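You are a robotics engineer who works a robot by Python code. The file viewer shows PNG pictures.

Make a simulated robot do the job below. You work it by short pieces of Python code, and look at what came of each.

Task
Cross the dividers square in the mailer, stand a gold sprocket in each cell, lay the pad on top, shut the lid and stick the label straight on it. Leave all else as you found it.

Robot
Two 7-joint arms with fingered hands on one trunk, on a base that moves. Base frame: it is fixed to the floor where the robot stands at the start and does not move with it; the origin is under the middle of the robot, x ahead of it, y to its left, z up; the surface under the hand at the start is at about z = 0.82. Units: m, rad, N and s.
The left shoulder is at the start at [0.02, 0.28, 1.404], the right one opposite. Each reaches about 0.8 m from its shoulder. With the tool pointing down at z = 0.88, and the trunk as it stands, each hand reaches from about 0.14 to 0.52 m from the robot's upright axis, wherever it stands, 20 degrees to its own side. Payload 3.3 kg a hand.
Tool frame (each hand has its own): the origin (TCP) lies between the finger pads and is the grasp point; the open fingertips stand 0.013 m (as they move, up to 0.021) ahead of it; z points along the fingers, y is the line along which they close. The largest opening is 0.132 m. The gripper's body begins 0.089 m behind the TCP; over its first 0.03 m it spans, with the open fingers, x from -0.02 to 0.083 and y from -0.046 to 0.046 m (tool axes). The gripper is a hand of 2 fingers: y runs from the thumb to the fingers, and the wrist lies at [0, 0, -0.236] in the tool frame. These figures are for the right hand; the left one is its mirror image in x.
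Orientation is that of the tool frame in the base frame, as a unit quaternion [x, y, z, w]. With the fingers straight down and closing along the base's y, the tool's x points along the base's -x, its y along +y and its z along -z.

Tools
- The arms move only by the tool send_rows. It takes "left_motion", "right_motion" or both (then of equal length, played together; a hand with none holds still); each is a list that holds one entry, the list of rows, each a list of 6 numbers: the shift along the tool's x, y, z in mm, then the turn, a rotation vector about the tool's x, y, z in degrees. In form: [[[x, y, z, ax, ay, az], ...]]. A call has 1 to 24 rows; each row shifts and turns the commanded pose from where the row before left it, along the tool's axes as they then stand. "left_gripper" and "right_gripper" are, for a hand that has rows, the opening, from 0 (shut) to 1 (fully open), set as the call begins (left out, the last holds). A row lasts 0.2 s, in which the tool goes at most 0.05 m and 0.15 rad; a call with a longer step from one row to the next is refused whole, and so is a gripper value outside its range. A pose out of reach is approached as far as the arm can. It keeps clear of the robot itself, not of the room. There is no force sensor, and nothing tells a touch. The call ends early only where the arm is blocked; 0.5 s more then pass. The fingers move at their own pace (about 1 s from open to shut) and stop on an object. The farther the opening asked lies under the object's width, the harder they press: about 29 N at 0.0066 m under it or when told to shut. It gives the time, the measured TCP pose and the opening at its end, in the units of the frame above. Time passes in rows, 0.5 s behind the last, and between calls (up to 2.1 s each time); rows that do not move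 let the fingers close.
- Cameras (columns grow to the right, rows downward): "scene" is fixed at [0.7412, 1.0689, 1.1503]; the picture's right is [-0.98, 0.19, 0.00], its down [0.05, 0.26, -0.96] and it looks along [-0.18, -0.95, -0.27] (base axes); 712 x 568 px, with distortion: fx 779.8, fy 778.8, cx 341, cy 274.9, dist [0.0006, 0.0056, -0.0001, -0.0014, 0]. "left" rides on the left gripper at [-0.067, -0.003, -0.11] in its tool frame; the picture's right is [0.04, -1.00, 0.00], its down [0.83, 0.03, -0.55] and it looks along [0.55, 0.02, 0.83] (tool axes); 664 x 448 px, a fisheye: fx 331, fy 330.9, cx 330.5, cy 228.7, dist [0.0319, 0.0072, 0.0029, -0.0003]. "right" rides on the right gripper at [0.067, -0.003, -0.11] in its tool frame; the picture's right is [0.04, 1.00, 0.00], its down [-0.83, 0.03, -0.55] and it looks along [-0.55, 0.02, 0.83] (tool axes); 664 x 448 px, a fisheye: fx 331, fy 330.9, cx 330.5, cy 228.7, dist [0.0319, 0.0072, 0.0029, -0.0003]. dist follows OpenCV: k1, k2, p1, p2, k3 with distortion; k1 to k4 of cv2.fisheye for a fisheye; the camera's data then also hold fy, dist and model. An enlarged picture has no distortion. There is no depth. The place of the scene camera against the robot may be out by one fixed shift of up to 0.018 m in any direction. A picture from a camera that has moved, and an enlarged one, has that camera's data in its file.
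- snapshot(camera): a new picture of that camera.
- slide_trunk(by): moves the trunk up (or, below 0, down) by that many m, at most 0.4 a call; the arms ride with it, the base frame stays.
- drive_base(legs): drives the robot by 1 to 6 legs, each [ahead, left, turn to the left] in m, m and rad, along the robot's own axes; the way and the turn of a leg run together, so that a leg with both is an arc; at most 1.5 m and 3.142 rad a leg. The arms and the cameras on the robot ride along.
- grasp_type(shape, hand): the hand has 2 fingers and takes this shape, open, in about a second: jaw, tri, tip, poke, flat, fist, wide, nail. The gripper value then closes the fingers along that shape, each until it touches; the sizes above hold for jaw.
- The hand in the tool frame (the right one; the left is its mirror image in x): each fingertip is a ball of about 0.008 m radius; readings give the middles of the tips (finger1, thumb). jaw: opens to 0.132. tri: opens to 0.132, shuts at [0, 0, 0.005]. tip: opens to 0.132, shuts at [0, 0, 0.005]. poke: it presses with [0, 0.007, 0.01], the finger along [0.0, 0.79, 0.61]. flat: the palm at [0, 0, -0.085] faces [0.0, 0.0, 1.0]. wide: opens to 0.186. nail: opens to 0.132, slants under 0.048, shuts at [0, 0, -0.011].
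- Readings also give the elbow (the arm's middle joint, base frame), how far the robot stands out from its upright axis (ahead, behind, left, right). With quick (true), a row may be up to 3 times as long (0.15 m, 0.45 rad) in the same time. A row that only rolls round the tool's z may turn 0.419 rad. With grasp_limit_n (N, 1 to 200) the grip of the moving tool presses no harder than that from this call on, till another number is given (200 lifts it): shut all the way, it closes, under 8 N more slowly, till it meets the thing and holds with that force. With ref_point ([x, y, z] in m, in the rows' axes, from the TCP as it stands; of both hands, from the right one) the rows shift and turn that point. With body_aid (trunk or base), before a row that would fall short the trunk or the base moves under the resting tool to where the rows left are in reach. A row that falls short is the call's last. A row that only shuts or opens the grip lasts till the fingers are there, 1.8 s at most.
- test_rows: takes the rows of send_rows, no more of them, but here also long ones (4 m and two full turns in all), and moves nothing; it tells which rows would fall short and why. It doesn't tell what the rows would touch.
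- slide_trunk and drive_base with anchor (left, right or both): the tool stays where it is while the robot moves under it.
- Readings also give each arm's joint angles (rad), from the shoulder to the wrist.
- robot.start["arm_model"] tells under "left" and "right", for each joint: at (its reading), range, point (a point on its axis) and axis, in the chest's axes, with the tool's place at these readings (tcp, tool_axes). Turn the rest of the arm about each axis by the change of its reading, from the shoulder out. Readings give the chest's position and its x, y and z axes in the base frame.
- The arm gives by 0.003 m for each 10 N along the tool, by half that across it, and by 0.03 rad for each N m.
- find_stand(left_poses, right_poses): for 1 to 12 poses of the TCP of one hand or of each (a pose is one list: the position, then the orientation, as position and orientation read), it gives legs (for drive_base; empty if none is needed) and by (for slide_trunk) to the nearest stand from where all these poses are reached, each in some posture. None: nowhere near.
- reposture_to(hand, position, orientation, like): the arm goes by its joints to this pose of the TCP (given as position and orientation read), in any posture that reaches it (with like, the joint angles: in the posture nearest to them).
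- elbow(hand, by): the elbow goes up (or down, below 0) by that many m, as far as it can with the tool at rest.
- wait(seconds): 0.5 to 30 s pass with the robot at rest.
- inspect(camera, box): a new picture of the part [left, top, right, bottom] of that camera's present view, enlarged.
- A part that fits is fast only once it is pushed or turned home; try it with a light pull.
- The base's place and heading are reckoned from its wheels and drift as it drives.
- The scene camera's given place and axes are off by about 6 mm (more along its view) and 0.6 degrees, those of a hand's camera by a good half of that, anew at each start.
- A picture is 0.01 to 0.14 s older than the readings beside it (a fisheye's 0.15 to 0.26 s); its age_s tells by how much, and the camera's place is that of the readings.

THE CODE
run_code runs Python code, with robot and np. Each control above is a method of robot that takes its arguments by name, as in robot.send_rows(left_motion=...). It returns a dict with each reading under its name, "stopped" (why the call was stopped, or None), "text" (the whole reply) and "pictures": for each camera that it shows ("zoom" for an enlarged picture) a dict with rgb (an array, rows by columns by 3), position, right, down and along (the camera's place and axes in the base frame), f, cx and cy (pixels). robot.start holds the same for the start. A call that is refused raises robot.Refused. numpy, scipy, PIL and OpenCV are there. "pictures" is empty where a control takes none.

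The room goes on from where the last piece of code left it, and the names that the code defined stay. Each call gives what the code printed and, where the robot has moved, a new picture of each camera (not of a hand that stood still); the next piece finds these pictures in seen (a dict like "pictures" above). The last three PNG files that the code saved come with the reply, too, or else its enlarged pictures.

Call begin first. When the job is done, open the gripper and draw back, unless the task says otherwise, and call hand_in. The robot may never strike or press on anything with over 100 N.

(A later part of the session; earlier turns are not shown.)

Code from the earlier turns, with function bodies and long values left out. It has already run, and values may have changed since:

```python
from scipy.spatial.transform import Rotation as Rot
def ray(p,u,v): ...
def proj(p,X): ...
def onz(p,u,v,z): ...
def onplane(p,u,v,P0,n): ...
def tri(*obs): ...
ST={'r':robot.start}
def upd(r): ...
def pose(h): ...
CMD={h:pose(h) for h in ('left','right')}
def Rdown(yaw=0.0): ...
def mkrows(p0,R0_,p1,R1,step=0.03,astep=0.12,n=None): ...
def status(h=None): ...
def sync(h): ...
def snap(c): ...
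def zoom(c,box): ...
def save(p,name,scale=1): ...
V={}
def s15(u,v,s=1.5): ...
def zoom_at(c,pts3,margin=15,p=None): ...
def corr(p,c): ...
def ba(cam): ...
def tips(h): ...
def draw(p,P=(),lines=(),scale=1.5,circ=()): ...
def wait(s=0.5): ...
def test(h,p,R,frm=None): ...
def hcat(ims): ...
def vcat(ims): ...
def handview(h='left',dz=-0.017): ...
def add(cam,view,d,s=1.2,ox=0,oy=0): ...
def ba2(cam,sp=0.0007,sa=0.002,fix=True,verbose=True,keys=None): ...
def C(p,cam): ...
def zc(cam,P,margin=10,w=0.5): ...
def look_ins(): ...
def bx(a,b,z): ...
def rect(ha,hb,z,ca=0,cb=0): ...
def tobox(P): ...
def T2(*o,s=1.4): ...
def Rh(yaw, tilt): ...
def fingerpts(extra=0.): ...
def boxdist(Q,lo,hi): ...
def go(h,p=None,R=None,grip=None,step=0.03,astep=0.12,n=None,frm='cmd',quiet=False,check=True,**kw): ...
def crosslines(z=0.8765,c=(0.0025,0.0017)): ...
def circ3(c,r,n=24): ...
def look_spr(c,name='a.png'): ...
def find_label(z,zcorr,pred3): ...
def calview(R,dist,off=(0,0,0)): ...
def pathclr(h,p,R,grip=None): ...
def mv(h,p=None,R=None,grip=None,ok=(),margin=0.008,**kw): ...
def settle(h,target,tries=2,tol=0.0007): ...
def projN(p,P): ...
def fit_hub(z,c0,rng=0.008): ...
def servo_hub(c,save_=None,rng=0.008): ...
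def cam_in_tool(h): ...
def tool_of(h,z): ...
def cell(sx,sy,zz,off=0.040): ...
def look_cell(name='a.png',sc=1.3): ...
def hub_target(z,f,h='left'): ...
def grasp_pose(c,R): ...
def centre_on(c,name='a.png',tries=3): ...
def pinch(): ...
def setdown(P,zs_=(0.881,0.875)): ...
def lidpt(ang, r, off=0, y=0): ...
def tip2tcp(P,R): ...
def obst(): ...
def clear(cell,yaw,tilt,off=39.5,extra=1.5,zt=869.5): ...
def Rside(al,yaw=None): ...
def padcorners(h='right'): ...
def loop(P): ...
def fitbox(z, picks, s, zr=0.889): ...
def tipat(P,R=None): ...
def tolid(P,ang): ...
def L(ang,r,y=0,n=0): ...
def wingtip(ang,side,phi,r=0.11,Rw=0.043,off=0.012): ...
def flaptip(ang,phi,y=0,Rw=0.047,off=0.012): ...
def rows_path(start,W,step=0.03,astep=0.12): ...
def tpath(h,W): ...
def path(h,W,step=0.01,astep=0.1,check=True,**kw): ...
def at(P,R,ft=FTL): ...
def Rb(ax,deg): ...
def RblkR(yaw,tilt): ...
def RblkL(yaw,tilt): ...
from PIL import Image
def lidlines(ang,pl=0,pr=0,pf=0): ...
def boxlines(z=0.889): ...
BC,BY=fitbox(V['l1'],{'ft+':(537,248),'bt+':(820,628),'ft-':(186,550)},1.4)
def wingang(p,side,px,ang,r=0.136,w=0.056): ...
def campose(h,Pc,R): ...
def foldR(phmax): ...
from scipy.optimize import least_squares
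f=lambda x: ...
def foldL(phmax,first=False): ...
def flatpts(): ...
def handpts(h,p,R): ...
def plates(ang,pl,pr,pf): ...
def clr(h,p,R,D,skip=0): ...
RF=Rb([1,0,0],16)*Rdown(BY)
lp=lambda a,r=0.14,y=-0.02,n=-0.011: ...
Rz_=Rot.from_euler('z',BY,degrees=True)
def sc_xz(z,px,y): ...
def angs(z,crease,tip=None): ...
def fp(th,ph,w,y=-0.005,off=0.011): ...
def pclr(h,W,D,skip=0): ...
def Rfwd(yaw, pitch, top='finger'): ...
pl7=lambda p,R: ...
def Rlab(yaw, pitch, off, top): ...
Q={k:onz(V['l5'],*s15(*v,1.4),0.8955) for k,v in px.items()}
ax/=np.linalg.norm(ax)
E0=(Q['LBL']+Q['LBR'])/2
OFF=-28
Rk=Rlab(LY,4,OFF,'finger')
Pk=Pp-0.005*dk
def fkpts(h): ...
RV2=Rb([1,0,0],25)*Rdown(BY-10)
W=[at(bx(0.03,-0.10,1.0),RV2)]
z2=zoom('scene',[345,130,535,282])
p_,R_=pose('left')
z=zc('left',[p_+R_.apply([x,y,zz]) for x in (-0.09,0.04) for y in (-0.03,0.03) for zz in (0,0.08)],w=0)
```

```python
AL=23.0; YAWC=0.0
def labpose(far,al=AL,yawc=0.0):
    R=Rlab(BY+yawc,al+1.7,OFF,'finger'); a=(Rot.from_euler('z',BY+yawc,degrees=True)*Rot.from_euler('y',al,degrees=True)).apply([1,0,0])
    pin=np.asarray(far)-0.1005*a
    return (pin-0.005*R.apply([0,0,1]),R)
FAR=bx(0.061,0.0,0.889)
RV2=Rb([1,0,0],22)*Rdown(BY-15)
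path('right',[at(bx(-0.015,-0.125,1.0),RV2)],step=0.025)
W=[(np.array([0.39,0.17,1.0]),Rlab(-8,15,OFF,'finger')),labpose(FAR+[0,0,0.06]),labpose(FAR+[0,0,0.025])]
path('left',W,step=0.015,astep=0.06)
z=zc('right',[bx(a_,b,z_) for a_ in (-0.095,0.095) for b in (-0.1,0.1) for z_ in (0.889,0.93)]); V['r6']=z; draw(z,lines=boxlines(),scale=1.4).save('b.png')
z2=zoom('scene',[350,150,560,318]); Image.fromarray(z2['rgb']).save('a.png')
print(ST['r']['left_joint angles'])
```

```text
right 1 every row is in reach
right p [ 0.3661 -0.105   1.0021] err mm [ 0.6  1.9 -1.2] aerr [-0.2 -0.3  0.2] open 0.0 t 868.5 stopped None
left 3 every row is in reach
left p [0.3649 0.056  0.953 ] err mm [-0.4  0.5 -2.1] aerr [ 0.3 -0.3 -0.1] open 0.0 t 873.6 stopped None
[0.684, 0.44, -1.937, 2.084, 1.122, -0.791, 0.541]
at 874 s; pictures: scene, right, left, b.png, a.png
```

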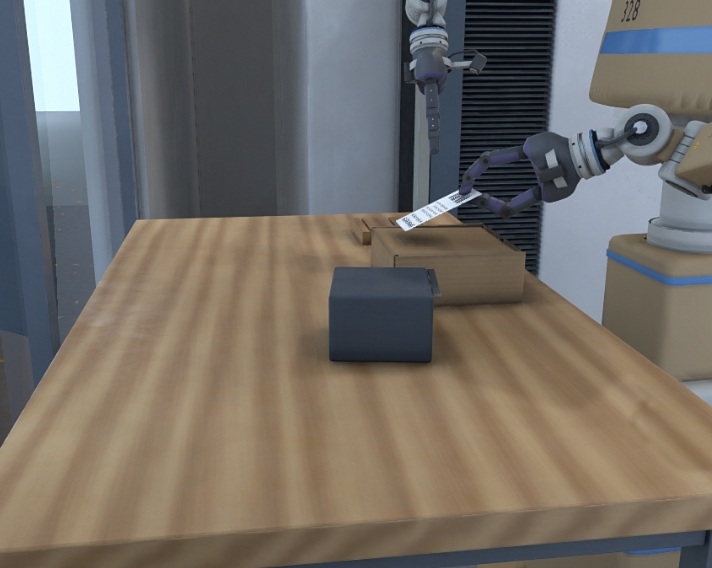

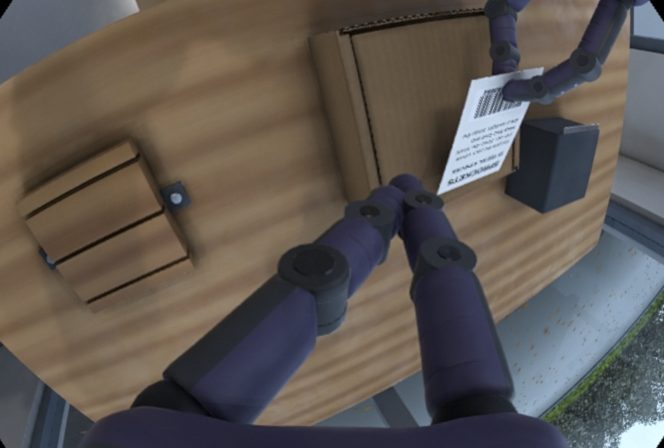

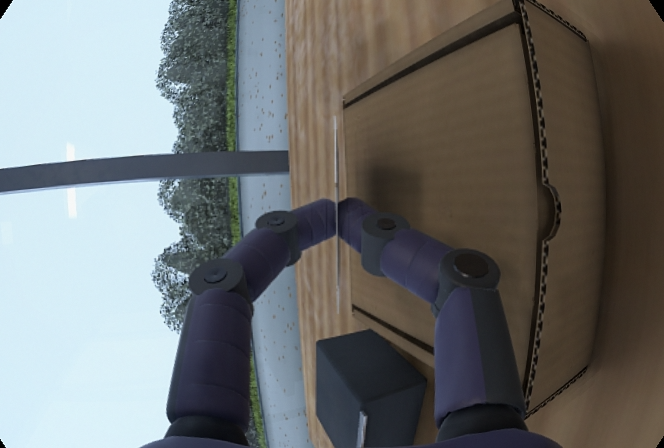

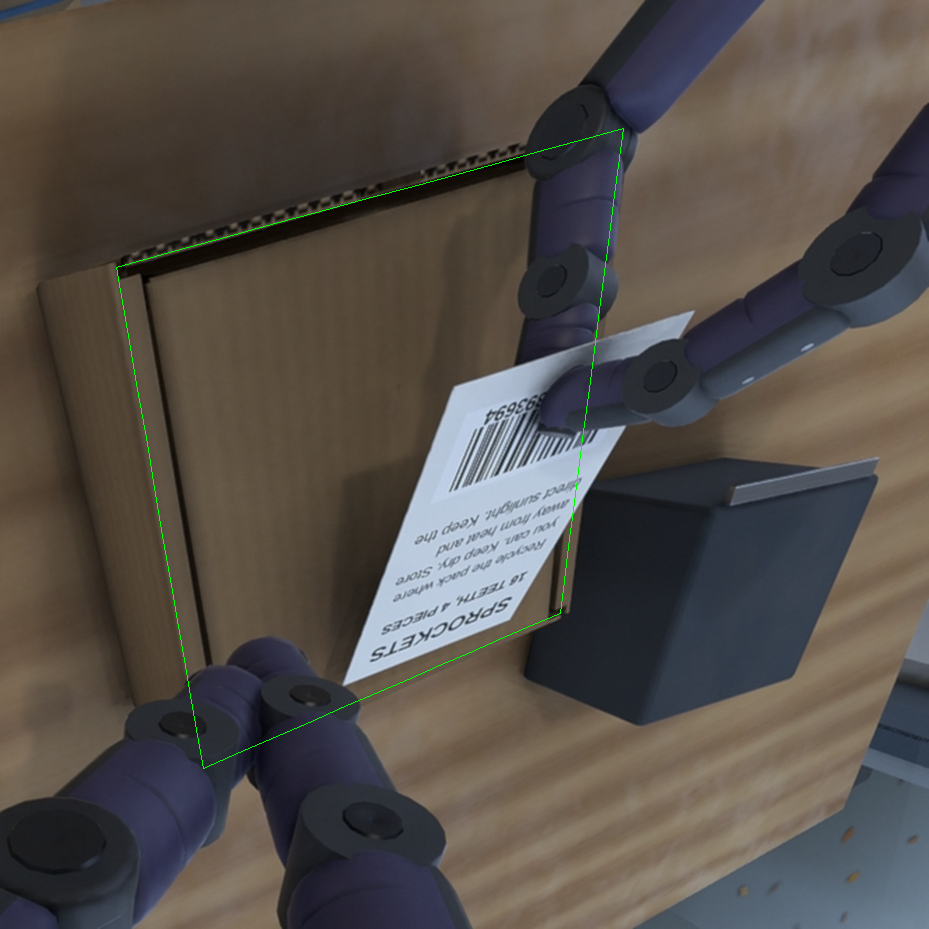

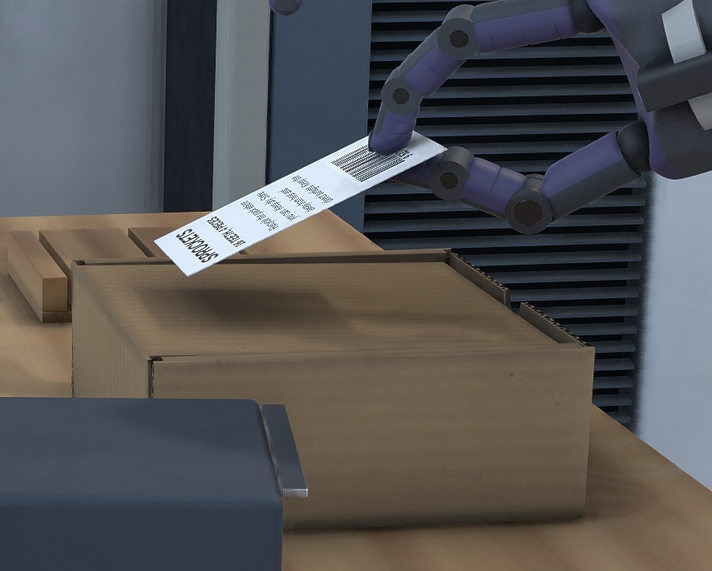

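```python
LW,LL=0.0754,0.1133
LC=np.array([[LL/2,LW/2,0],[LL/2,-LW/2,0],[-LL/2,-LW/2,0],[-LL/2,LW/2,0]])
def labpts(x): return np.array([bx(*q) for q in Rot.from_euler('ZYX',x[3:],degrees=True).apply(LC)+x[:3]])
def fitlabel(z,pxs,x0):
    f=lambda x: np.concatenate([proj(z,P)-q for P,q in zip(labpts(x),pxs)])
    s=least_squares(f,x0,x_scale=[1e-3]*3+[1]*3); return s.x,np.abs(s.fun).max()
z=V['r6']
pxs=np.array([s15(*q,1.4) for q in ((511,619),(343,685),(455,386),(694,311))])
x,e=fitlabel(z,pxs,[0.01,0,0.935,0,23,0]); print(x.round(4),e)
c=find_label(z,z,labpts(x)); print(c,pxs)
if c is not None:
    x,e=fitlabel(z,c,x); print(x.round(4),e)
print([tobox(P).round(4) for P in labpts(x)])
for nm,pts in (('right gap',((146,283),(207,664))),('front wall outer',((135,252),(515,143))),('left gap',((557,560),(553,606))),('back',((365,702),(558,619)))):
    A_=np.array([tobox(onz(z,*s15(*q,1.4),0.889)) for q in pts]); d=A_[1]-A_[0]; print(nm,A_[:,:2].round(4).tolist(),np.degrees(np.arctan2(d[1],d[0])).round(2))
```

```text
[ 0.0075 -0.0029  0.9367 -0.1004 24.9413  1.7263] 0.5638566702691321
[[364.4425 442.2102]
 [244.1232 489.9662]
 [324.1451 275.8371]
 [496.5166 220.5789]] [[364.8571 442.    ]
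 [244.8571 489.1429]
 [324.8571 275.5714]
 [495.5714 222.    ]]
[ 0.0068 -0.0046  0.9381  0.0861 25.1159  1.6072] 0.43166331166105465
[array([0.0585, 0.0332, 0.915 ]), array([ 0.0577, -0.0422,  0.9131]), array([-0.0449, -0.0423,  0.9612]), array([-0.0441,  0.033 ,  0.9631])]
right gap [[-0.0801, -0.0834], [0.0416, -0.0829]] 0.25
front wall outer [[-0.0878, -0.0853], [-0.0894, 0.0468]] 90.68
left gap [[0.0583, 0.0856], [0.0799, 0.0866]] 2.55
back [[0.0872, -0.0138], [0.0876, 0.0906]] 89.75
at 874 s; pictures: none, as the robot has not moved
```

```python
def movelab(x,dpos,rv=None):
    # move the held label: shift (box axes) and turn (rotvec, base) about its far edge middle
    P=labpts(x); c=(P[0]+P[1])/2; p,R=CMD['left']; Rr=Rot.from_rotvec(rv) if rv is not None else Rot.identity()
    return (c+Rr.apply(p-c)+Rz_.apply(dpos),Rr*R)
P=labpts(x); la=(P[0]+P[1]-P[2]-P[3]); la/=np.linalg.norm(la)
W=[movelab(x,[0.003,0.005,-0.010],-np.radians(1.5)*la),movelab(x,[0.003,0.005,-0.021],-np.radians(1.5)*la)]
path('left',W,step=0.004)
z=zc('right',[bx(a_,b,z_) for a_ in (-0.095,0.095) for b in (-0.1,0.1) for z_ in (0.889,0.93)]); V['r6']=z
x0=x+np.array([0.003,0.005,-0.021,0,0,-1.5]); c=find_label(z,z,labpts(x0)); x,e=fitlabel(z,c,x0); print(x.round(4),e); print([tobox(P).round(4) for P in labpts(x)])
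draw(z,P=labpts(x),scale=1.4).save('b.png')
z2=zoom('scene',[385,185,525,297]); Image.fromarray(z2['rgb']).save('a.png')
```

```text
left 2 every row is in reach
left p [0.3684 0.0613 0.9317] err mm [-0.2  1.1 -2.2] aerr [ 0.3 -0.2 -0.2] open 0.0 t 875.6 stopped None
[ 0.0094  0.0008  0.918   0.0887 23.6448  0.1511] 0.2065251473698595
[array([0.0613, 0.0386, 0.8954]), array([ 0.0613, -0.0368,  0.8952]), array([-0.0425, -0.037 ,  0.9407]), array([-0.0425,  0.0384,  0.9408])]
at 876 s; pictures: scene, left, b.png, a.png
```

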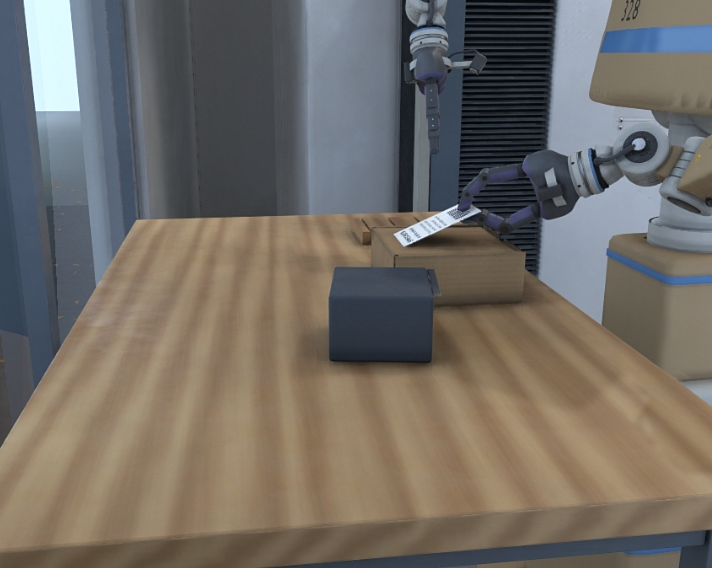

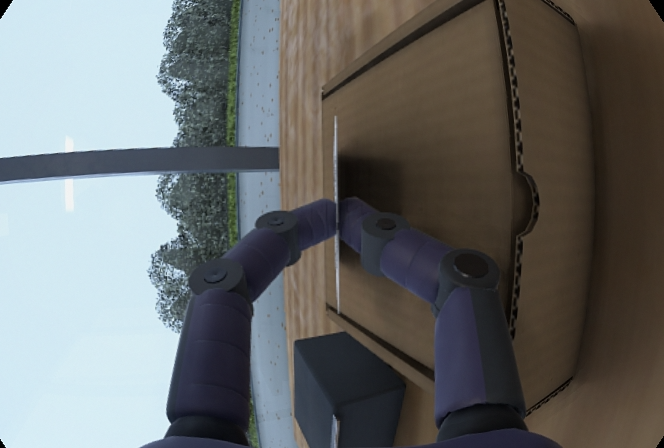

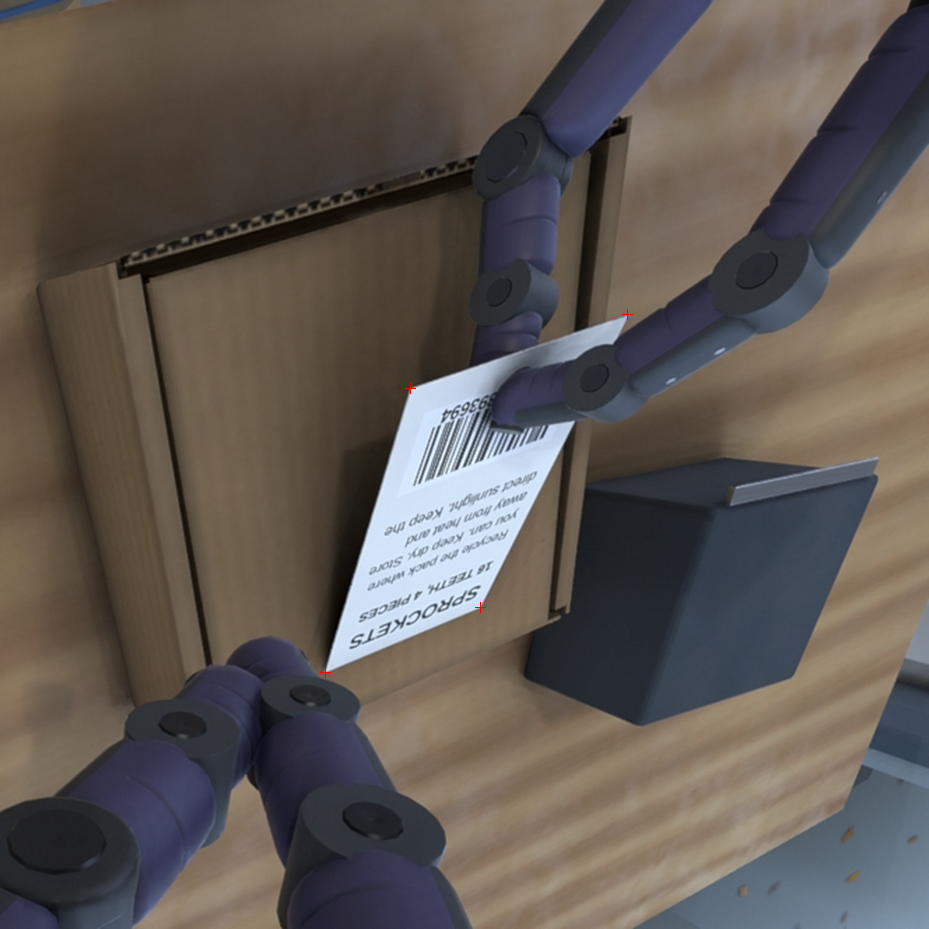

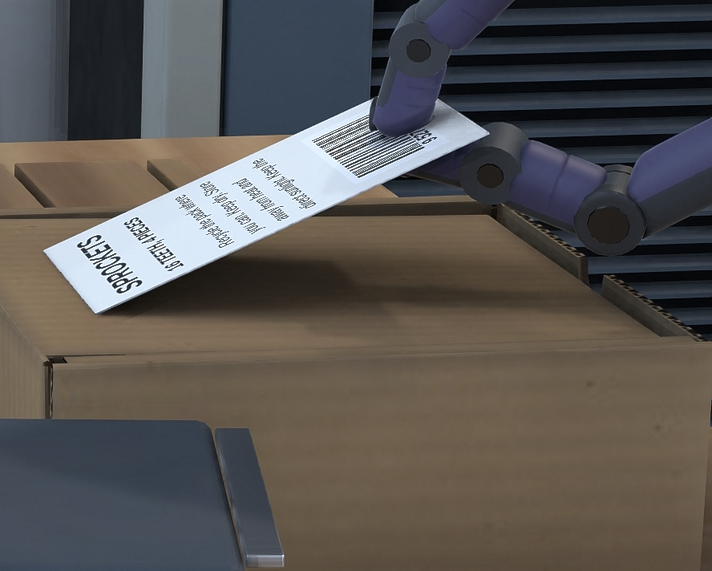

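```python
def look(x0,nm='b.png'):
    z=zc('right',[bx(a_,b,z_) for a_ in (-0.095,0.095) for b in (-0.1,0.1) for z_ in (0.889,0.93)]); V['r6']=z
    c=find_label(z,z,labpts(x0))
    if c is None: print('label not found'); draw(z,scale=1.4).save(nm); return x0
    x,e=fitlabel(z,c,x0); print(x.round(4),round(e,2),[tobox(P).round(4).tolist() for P in labpts(x)[:2]])
    draw(z,P=labpts(x),scale=1.4).save(nm); return x
upd(robot.send_rows(left_motion=[[[0,0,0,0,0,0]]],left_gripper=0.06)); status('left')
x=look(x+np.array([0,0,-0.002,0,-2,0]))
z2=zoom('scene',[385,185,525,297]); Image.fromarray(z2['rgb']).save('a.png')
P=labpts(x); la=(P[0]+P[1]-P[2]-P[3]); la/=np.linalg.norm(la)
go('left',CMD['left'][0]-0.005*la,step=0.0015)
x=look(x)
z2=zoom('scene',[385,185,525,297]); Image.fromarray(z2['rgb']).save('c.png')
```

```text
left p [0.3685 0.0614 0.9316] err mm [-0.1  1.2 -2.3] aerr [ 0.5 -0.1 -0.3] open 0.0067 t 877.4 stopped None
[ 0.0095  0.0002  0.9159  0.4643 21.2716  0.2014] 0.09 [[0.062, 0.0383, 0.8955], [0.0626, -0.0371, 0.8952]]
left p [0.3636 0.0609 0.9318] err mm [-0.3  0.4 -4. ] aerr [ 0.5 -0.1 -0.3] open 0.0081 t 879.0 stopped None
[ 0.0093  0.0005  0.9158  0.3086 21.101   0.1743] 0.22 [[0.062, 0.0384, 0.8955], [0.0623, -0.037, 0.8953]]
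at 880 s; pictures: scene, left, a.png, b.png, c.png
```

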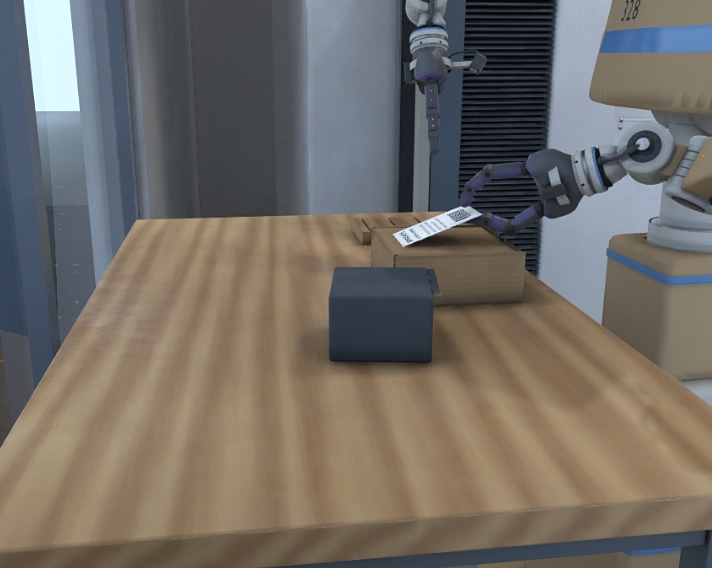

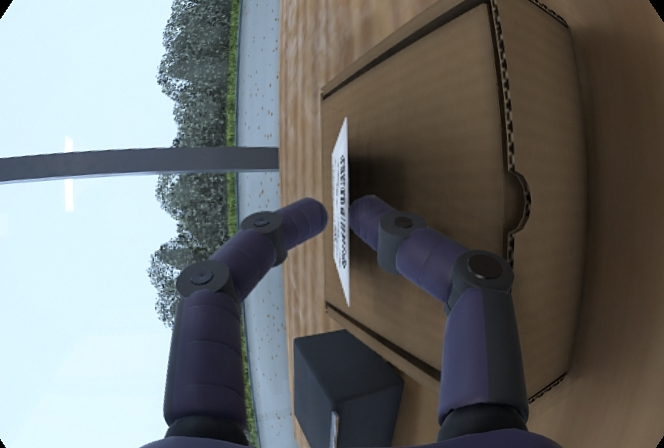

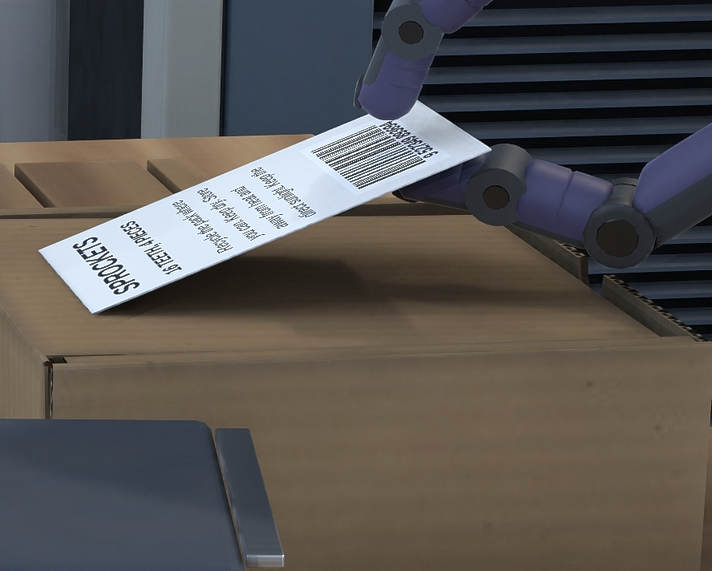

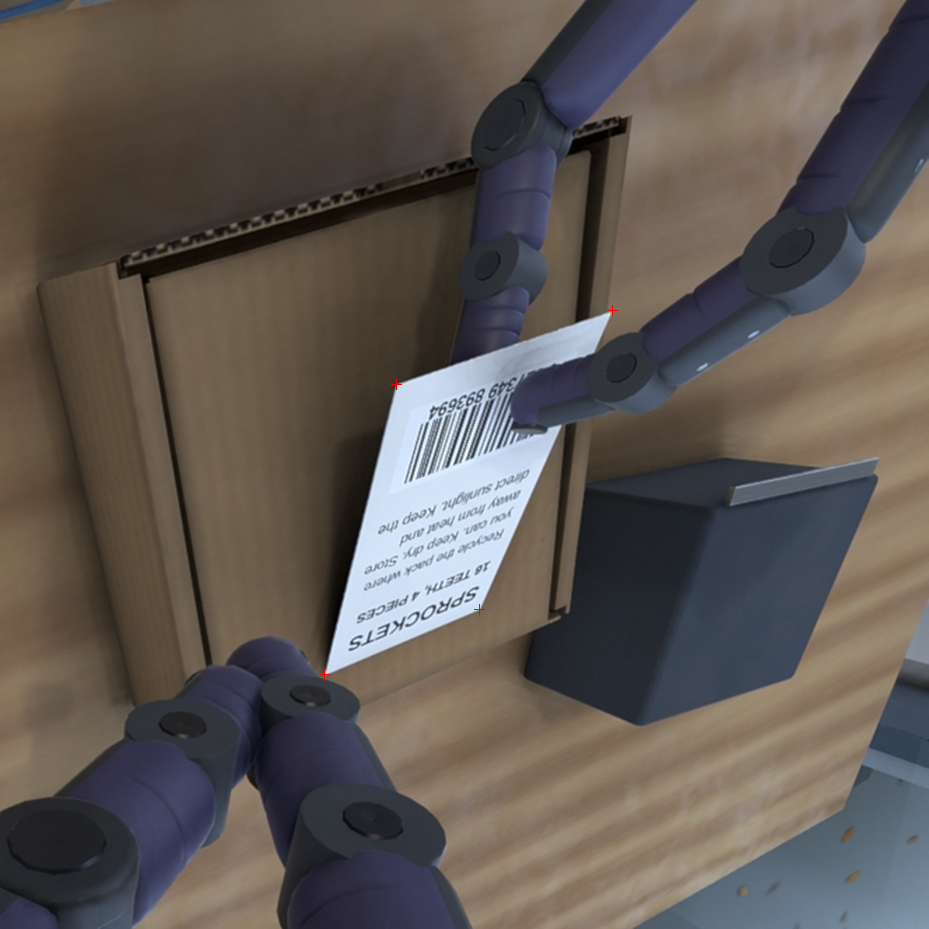

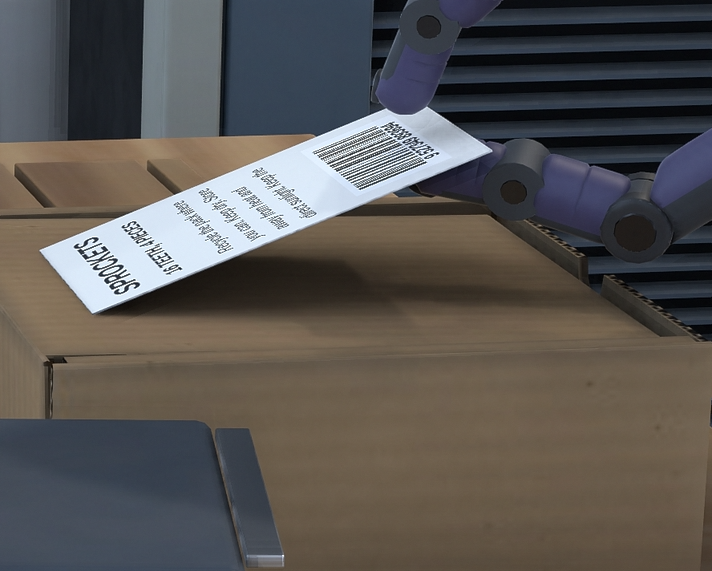

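```python
tl=np.array(ST['r']['left_fingertips'][1]); print(ST['r']['left_fingertips'])
p0,R0=CMD['left']; T0=p0+R0.apply(tl); tb=tobox(T0); print('lower tip cmd',tb,'meas',tobox(tips('left')[1]))
far=np.array([0.061,0.889]); rad=np.hypot(tb[0]-far[0],tb[2]-far[1]); a0=np.arctan2(tb[2]-far[1],far[0]-tb[0]); print(rad,np.degrees(a0))
def lowpose(a,pitch,tl,dr=0):
    R=Rlab(BY,pitch,OFF,'finger'); T=bx(far[0]-(rad+dr)*np.cos(a),tb[1],far[1]+(rad+dr)*np.sin(a)); return (T-R.apply(tl),R)
path('left',[lowpose(a0,34,tl)],step=0.003,astep=0.04)
upd(robot.send_rows(left_motion=[[[0,0,0,0,0,0]]],left_gripper=0.10)); wait(0.5)
tl=np.array(ST['r']['left_fingertips'][1]); print(ST['r']['left_fingertips'])
a1=np.radians(7.5)
W=[lowpose(a0-np.radians(2)+(a1-a0+np.radians(2))*t,34+19*t,tl) for t in (0,0.33,0.66,1)]
for p,R in W:
    print([tobox(p+R.apply(q))[[0,2]].round(4).tolist() for q in (tl,[0,-0.029,-0.012],[0,-0.043,-0.039],[0,0.014,0.005])])
path('left',W,step=0.003,astep=0.04)
x=look(np.r_[0.007,0.0005,0.9065,0.3,11,0.2])
z2=zoom('scene',[385,185,525,297]); Image.fromarray(z2['rgb']).save('a.png')
```

```text
[[-0.0001, 0.0127, 0.0039], [-0.0001, -0.0115, 0.0045]]
lower tip cmd [-0.0385  0.0047  0.9237] meas [-0.0388  0.0051  0.9197]
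0.1053582735985144 19.24664724527856
left 1 every row is in reach
left p [0.3664 0.0612 0.9327] err mm [ 0.6  1.1 -2.8] aerr [ 0.6 -0.5  0. ] open 0.0082 t 881.1 stopped None
[[-0.0003, 0.0146, 0.0045], [0.0004, -0.0149, 0.0046]]
[[-0.0396, 0.9202], [-0.0598, 0.9168], [-0.0874, 0.9186], [-0.0233, 0.9441]]
[[-0.0412, 0.9145], [-0.0617, 0.9134], [-0.0889, 0.9181], [-0.0224, 0.9365]]
[[-0.0425, 0.9088], [-0.0629, 0.9098], [-0.0895, 0.9175], [-0.0214, 0.9285]]
[[-0.0435, 0.9028], [-0.0637, 0.9061], [-0.0892, 0.9167], [-0.0203, 0.92]]
left 4 every row is in reach
left p [0.3665 0.0616 0.9133] err mm [-0.5  2.  -1.8] aerr [ 0.1 -0.4  0.3] open 0.0138 t 884.5 stopped None
[ 0.0086  0.0006  0.9055  0.0177 10.5713  0.1955] 0.14 [[0.0643, 0.0384, 0.8953], [0.0642, -0.037, 0.895]]
at 885 s; pictures: scene, left, b.png, a.png
```

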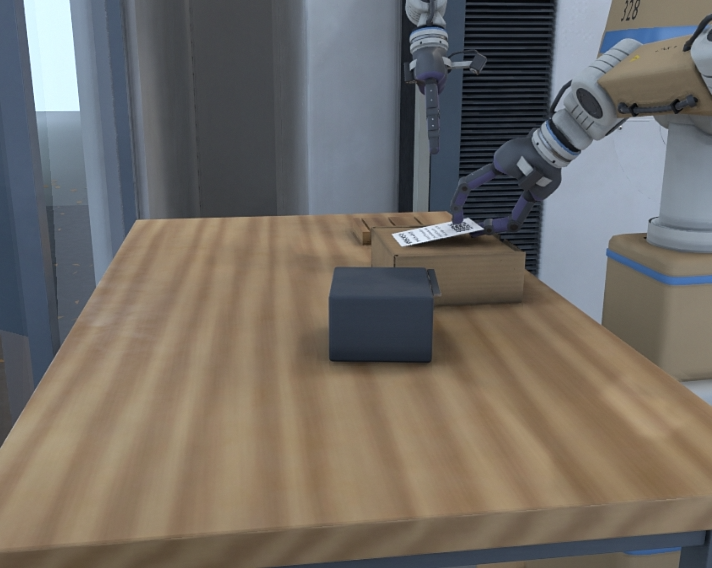

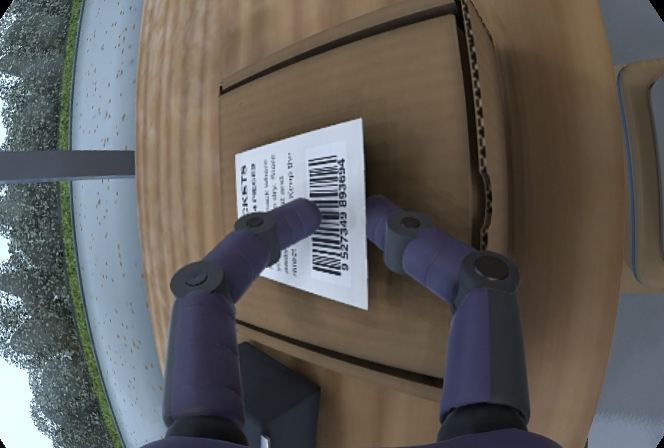

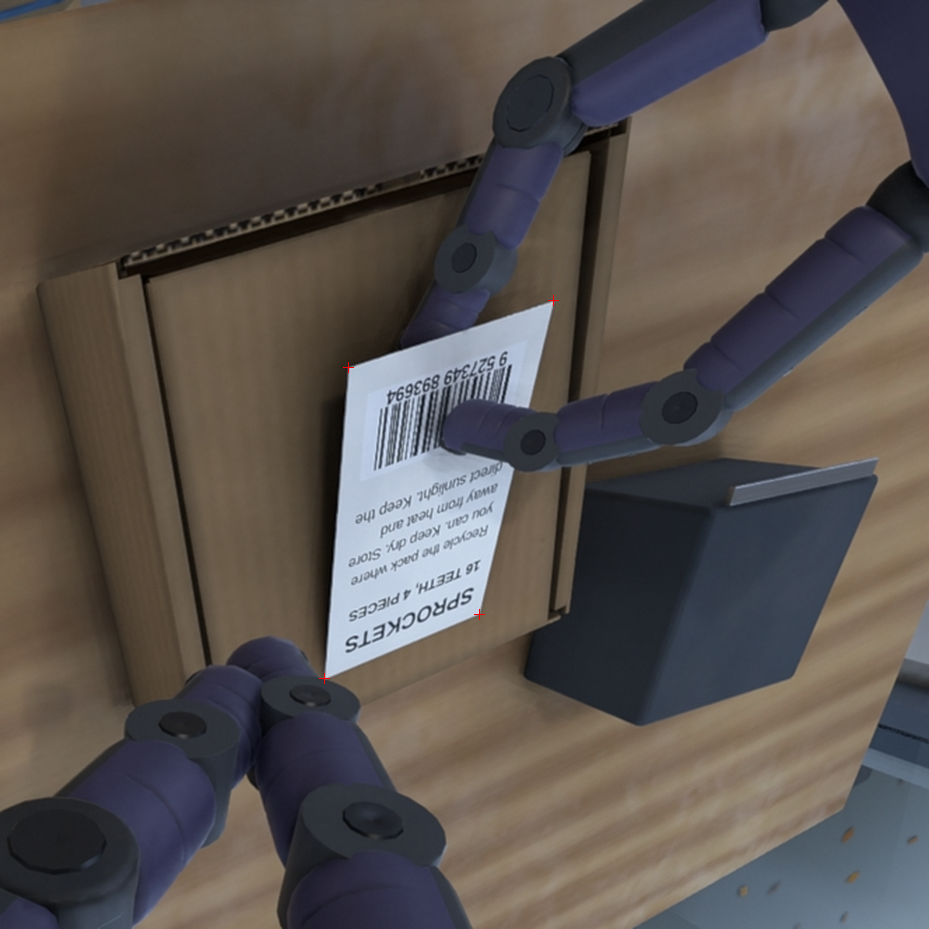

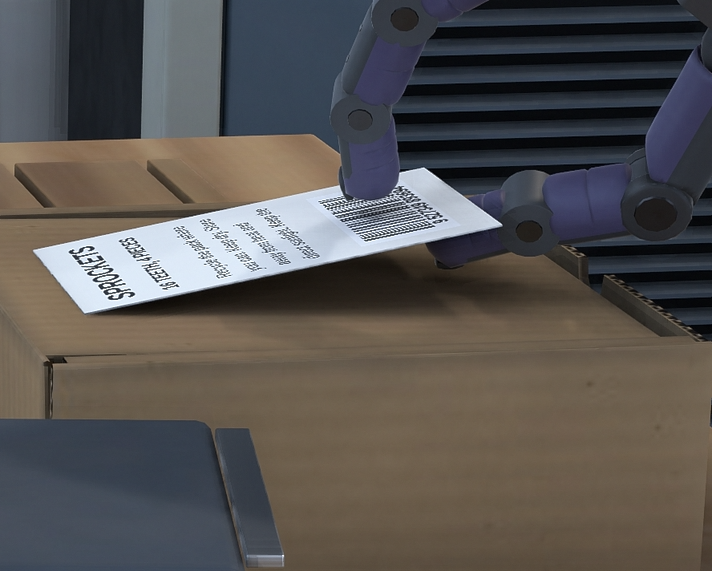

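```python
p0,R0=CMD['left']
path('left',[(p0+Rz_.apply([-0.017,0,0.002]),R0)],step=0.0015)
wait(0.5)
z2=zoom('scene',[385,185,525,297]); Image.fromarray(z2['rgb']).save('a.png')
p0,R0=CMD['left']
path('left',[(p0+Rz_.apply([-0.006,0.005,0.04]),R0)],step=0.008)
x=look(np.r_[0.008,0.0005,0.8935,0.0,-1.4,0.2])
z2=zoom('scene',[385,185,525,297]); Image.fromarray(z2['rgb']).save('c.png')
```

```text
left 1 every row is in reach
left p [0.35   0.0625 0.9154] err mm [-0.   1.6 -1.7] aerr [ 0.2 -0.3  0.2] open 0.0138 t 888.2 stopped None
left 1 every row is in reach
left p [0.3446 0.0676 0.9536] err mm [ 0.2  1.3 -3.5] aerr [ 0.1 -0.4  0.1] open 0.0138 t 890.3 stopped None
[ 0.012   0.0012  0.894  -0.3367 -1.1809  0.0675] 0.16 [[0.0688, 0.0386, 0.8952], [0.0684, -0.0368, 0.8951]]
at 891 s; pictures: scene, left, a.png, b.png, c.png
```

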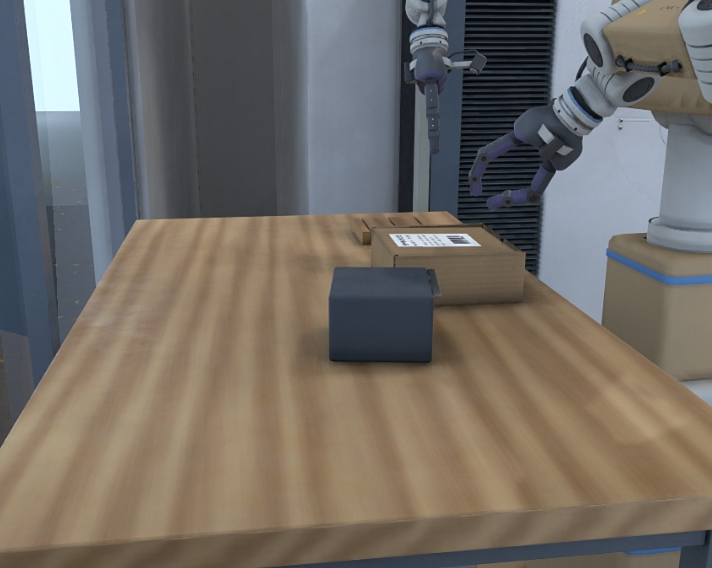

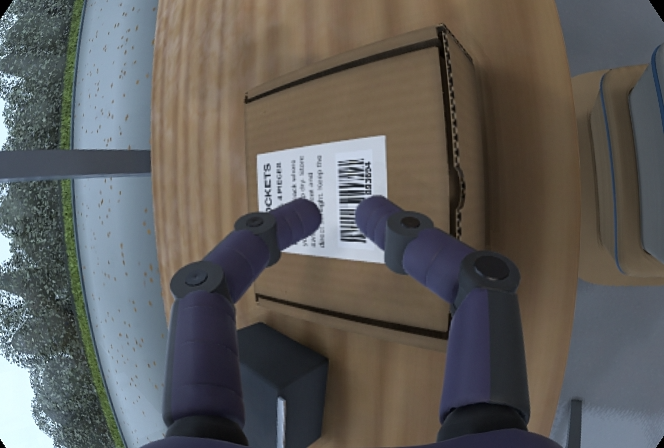

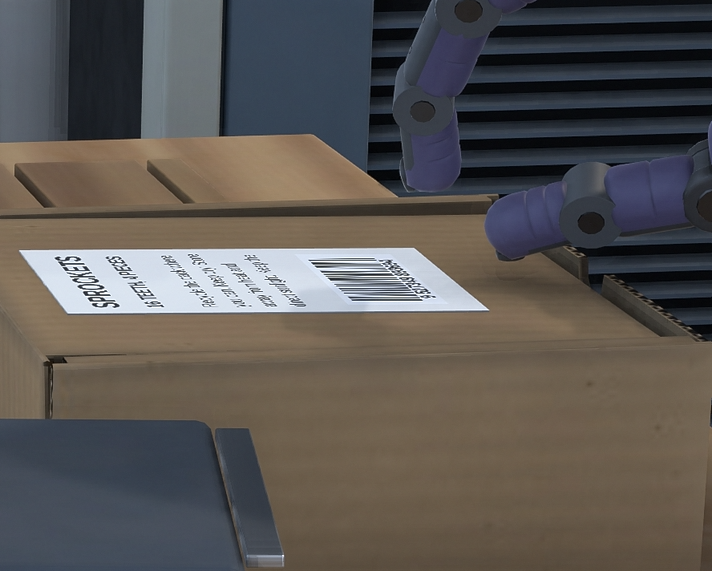

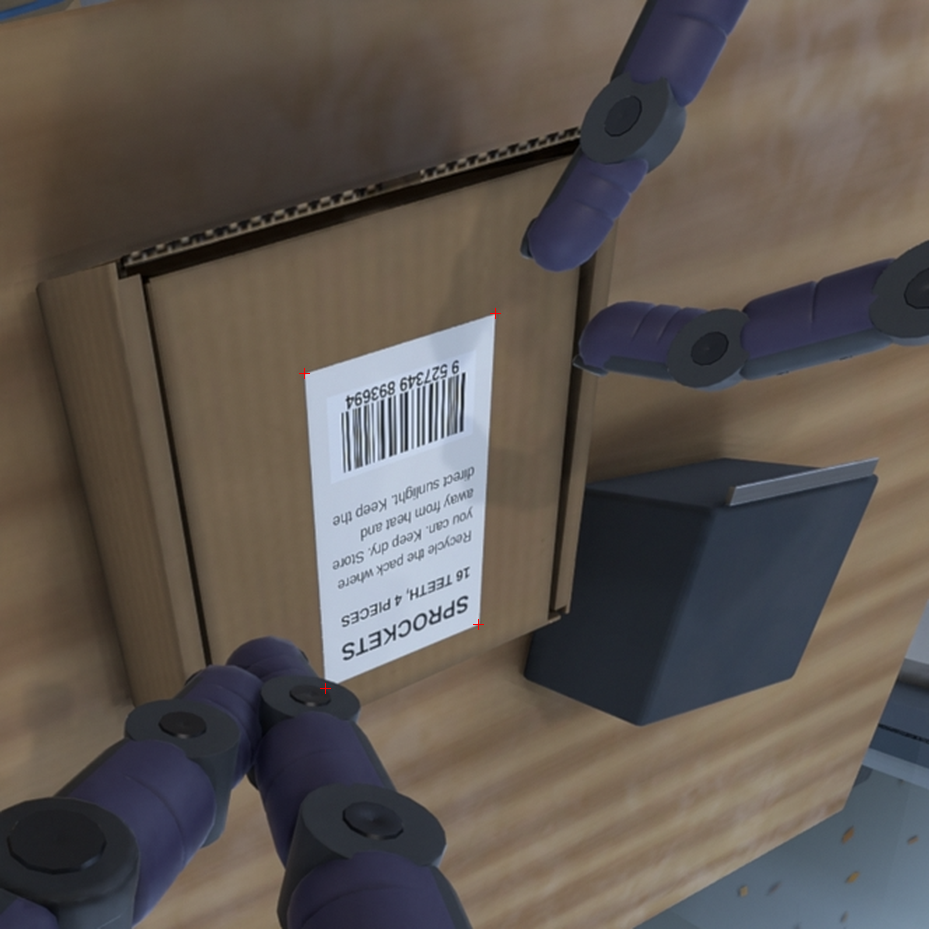

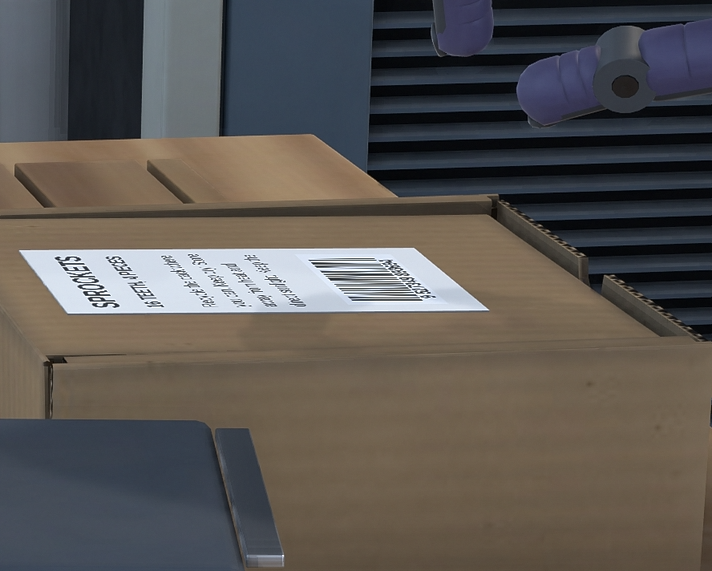

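```python
p0,R0=CMD['left']
path('left',[(p0+np.array([0.0,0.04,0.05]),R0),(np.array([0.37,0.23,1.03]),Rfwd(-50,55,'finger'))],step=0.025)
def zsurf(a): return 0.8895-(0.087-a)*0.026+0.0005
def press(a,b,depth=0.0045,dwell=0.6,shot=None):
    zc_=zsurf(a)+0.008
    path('right',[at(bx(a,b,zc_+0.012),RF)],step=0.015,check=True)
    go('right',*at(bx(a,b,zc_-depth),RF),step=0.004,quiet=True); wait(max(0.5,dwell))
    t=tobox(tips('right')[0]); print('press',a,b,'cmd',round(zc_-depth,4),'tip',t.round(4),ST['r']['right_fingertips'][0])
    if shot: Image.fromarray(zoom('scene',[385,185,545,313])['rgb']).save(shot)
    go('right',*at(bx(a,b,zc_+0.012),RF),step=0.006,quiet=True)
path('right',[at(bx(0.012,-0.01,0.95),RF)],step=0.025)
press(0.012,0.0,shot='a.png')
wait(0.5); Image.fromarray(zoom('scene',[385,185,545,313])['rgb']).save('b.png')
```

```text
left 2 every row is in reach
left p [0.37   0.2312 1.0272] err mm [ 0.   1.2 -2.8] aerr [ 0.4 -0.3 -0.1] open 0.0138 t 893.4 stopped None
right 1 every row is in reach
right p [0.4077 0.0044 0.9557] err mm [-1.4 -0.2 -0.9] aerr [-0.  -0.5  0.3] open 0.0 t 895.3 stopped None
right 1 every row is in reach
right p [0.41   0.0153 0.9144] err mm [ 0.1  0.7 -0.2] aerr [-0.  -0.5  0.3] open 0.0 t 896.8 stopped None
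press 0.012 0.0 cmd 0.8915 tip [0.0122 0.0016 0.8941] [0.0002, 0.033, 0.0163]
at 900 s; pictures: scene, right, left, a.png, b.png
```

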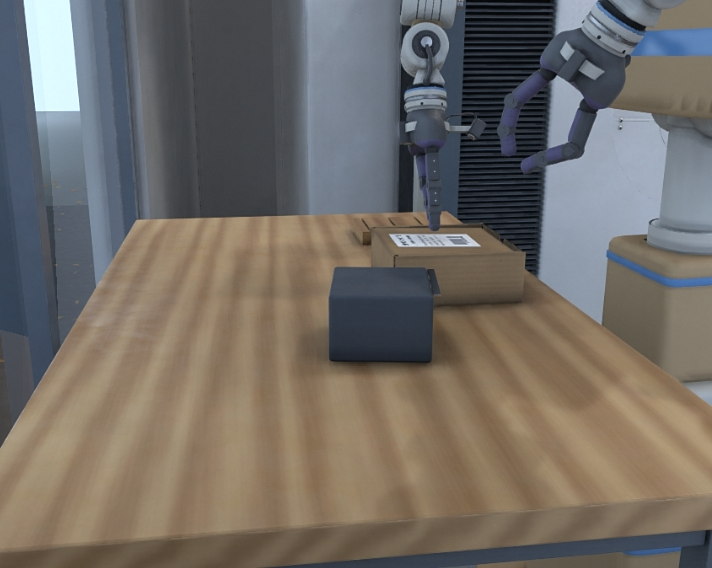

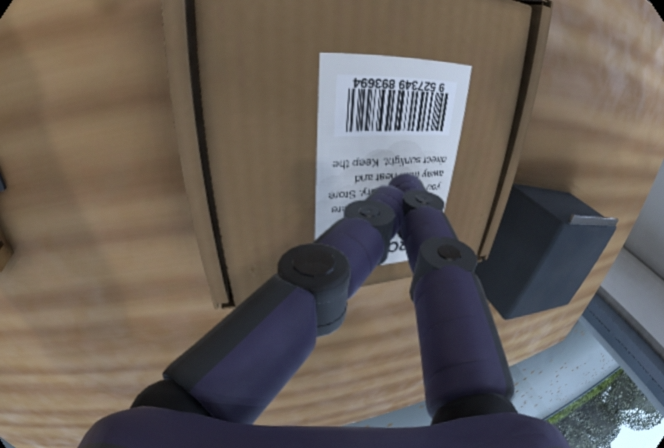

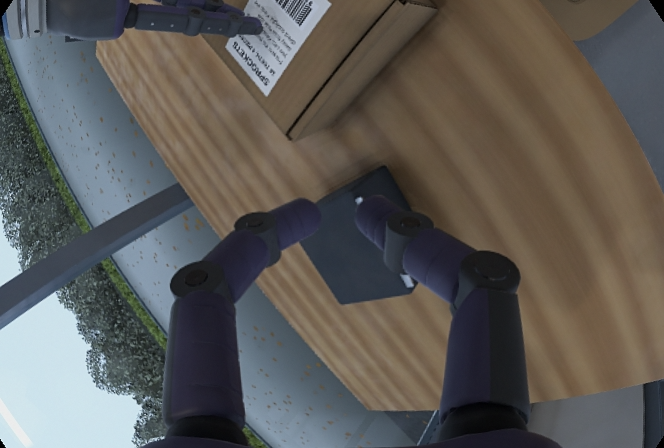

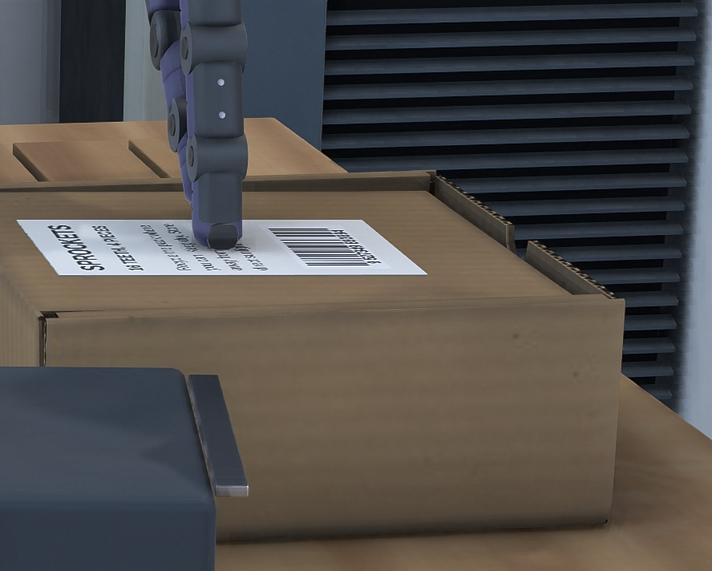

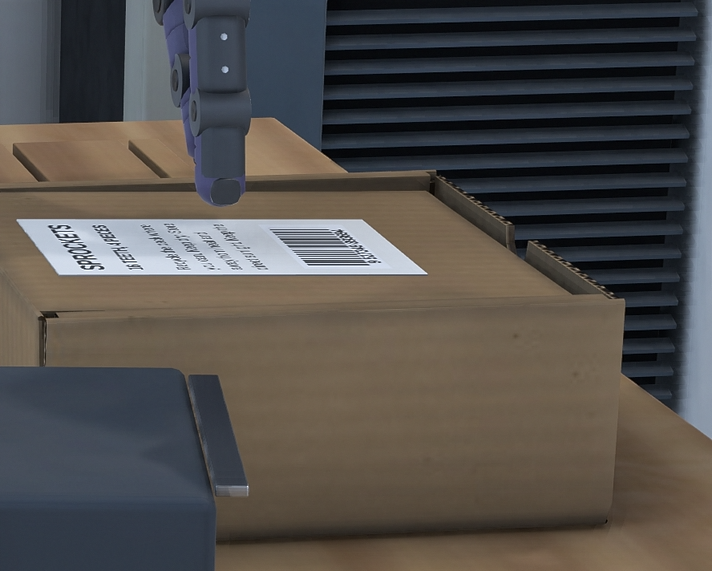

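```python
def zsurf(a): return 0.8895-(0.087-a)*0.036+0.0005
for a_,b_ in ((0.055,0.0),(0.056,0.026),(0.012,0.026),(-0.032,0.026),(-0.032,0.0),(-0.032,-0.025),(0.012,-0.025),(0.056,-0.025)):
    press(a_,b_,depth=0.004)
path('right',[at(bx(-0.01,-0.03,0.98),RF)],step=0.02)
wait(0.5); Image.fromarray(zoom('scene',[385,185,545,313])['rgb']).save('a.png')
```

```text
right 1 every row is in reach
right p [0.4534 0.0134 0.9159] err mm [0.6 2.  0.5] aerr [-0.  -0.3  0.4] open 0.0 t 901.3 stopped None
press 0.055 0.0 cmd 0.8928 tip [0.055  0.0034 0.8951] [0.0002, 0.034, 0.0162]
right 1 every row is in reach
right p [0.4563 0.0373 0.9164] err mm [0.6 0.  1. ] aerr [-0.  -0.4  0.4] open 0.0 t 905.1 stopped None
press 0.056 0.026 cmd 0.8929 tip [0.056  0.0283 0.8955] [0.0001, 0.0323, 0.0159]
right 1 every row is in reach
right p [0.412  0.0414 0.9131] err mm [ 0.2  0.9 -0.8] aerr [ 0.1 -0.5  0.3] open 0.0 t 909.2 stopped None
press 0.012 0.026 cmd 0.8913 tip [0.0116 0.0287 0.8963] [0.0003, 0.0344, 0.0154]
right 1 every row is in reach
right p [0.3684 0.0445 0.9105] err mm [ 0.5  0.7 -1.8] aerr [ 0.1 -0.4  0.3] open 0.0 t 913.4 stopped None
press -0.032 0.026 cmd 0.8897 tip [-0.033   0.0291  0.8934] [0.0003, 0.0344, 0.0154]
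right 1 every row is in reach
right p [0.3659 0.0184 0.9113] err mm [-0.1  0.5 -1. ] aerr [ 0.1 -0.5  0.4] open 0.0 t 917.0 stopped None
press -0.032 0.0 cmd 0.8897 tip [-0.0331  0.003   0.8938] [0.0003, 0.0344, 0.0154]
right 1 every row is in reach
right p [ 0.3656 -0.0069  0.9105] err mm [ 1.5  0.2 -1.8] aerr [-0.  -0.4  0.3] open 0.0 t 921.2 stopped None
press -0.032 -0.025 cmd 0.8897 tip [-0.0324 -0.0215  0.8941] [0.0003, 0.0344, 0.0154]
right 1 every row is in reach
right p [ 0.4069 -0.0091  0.9109] err mm [-1.1  1.2 -3. ] aerr [-0.1 -0.2  0.3] open 0.0 t 924.9 stopped None
press 0.012 -0.025 cmd 0.8913 tip [ 0.0119 -0.0219  0.8956] [0.0003, 0.0344, 0.0154]
right 1 every row is in reach
right p [ 0.4521 -0.0139  0.9135] err mm [ 0.2 -0.3 -1.9] aerr [-0.1 -0.4  0.4] open 0.0 t 928.8 stopped None
press 0.056 -0.025 cmd 0.8929 tip [ 0.0558 -0.0216  0.8958] [0.0003, 0.0344, 0.0154]
right 1 every row is in reach
right p [ 0.3862 -0.0122  0.9861] err mm [ 0.5  1.5 -0.5] aerr [-0.  -0.5  0.3] open 0.0 t 932.9 stopped None
at 933 s; pictures: scene, right, a.png
```

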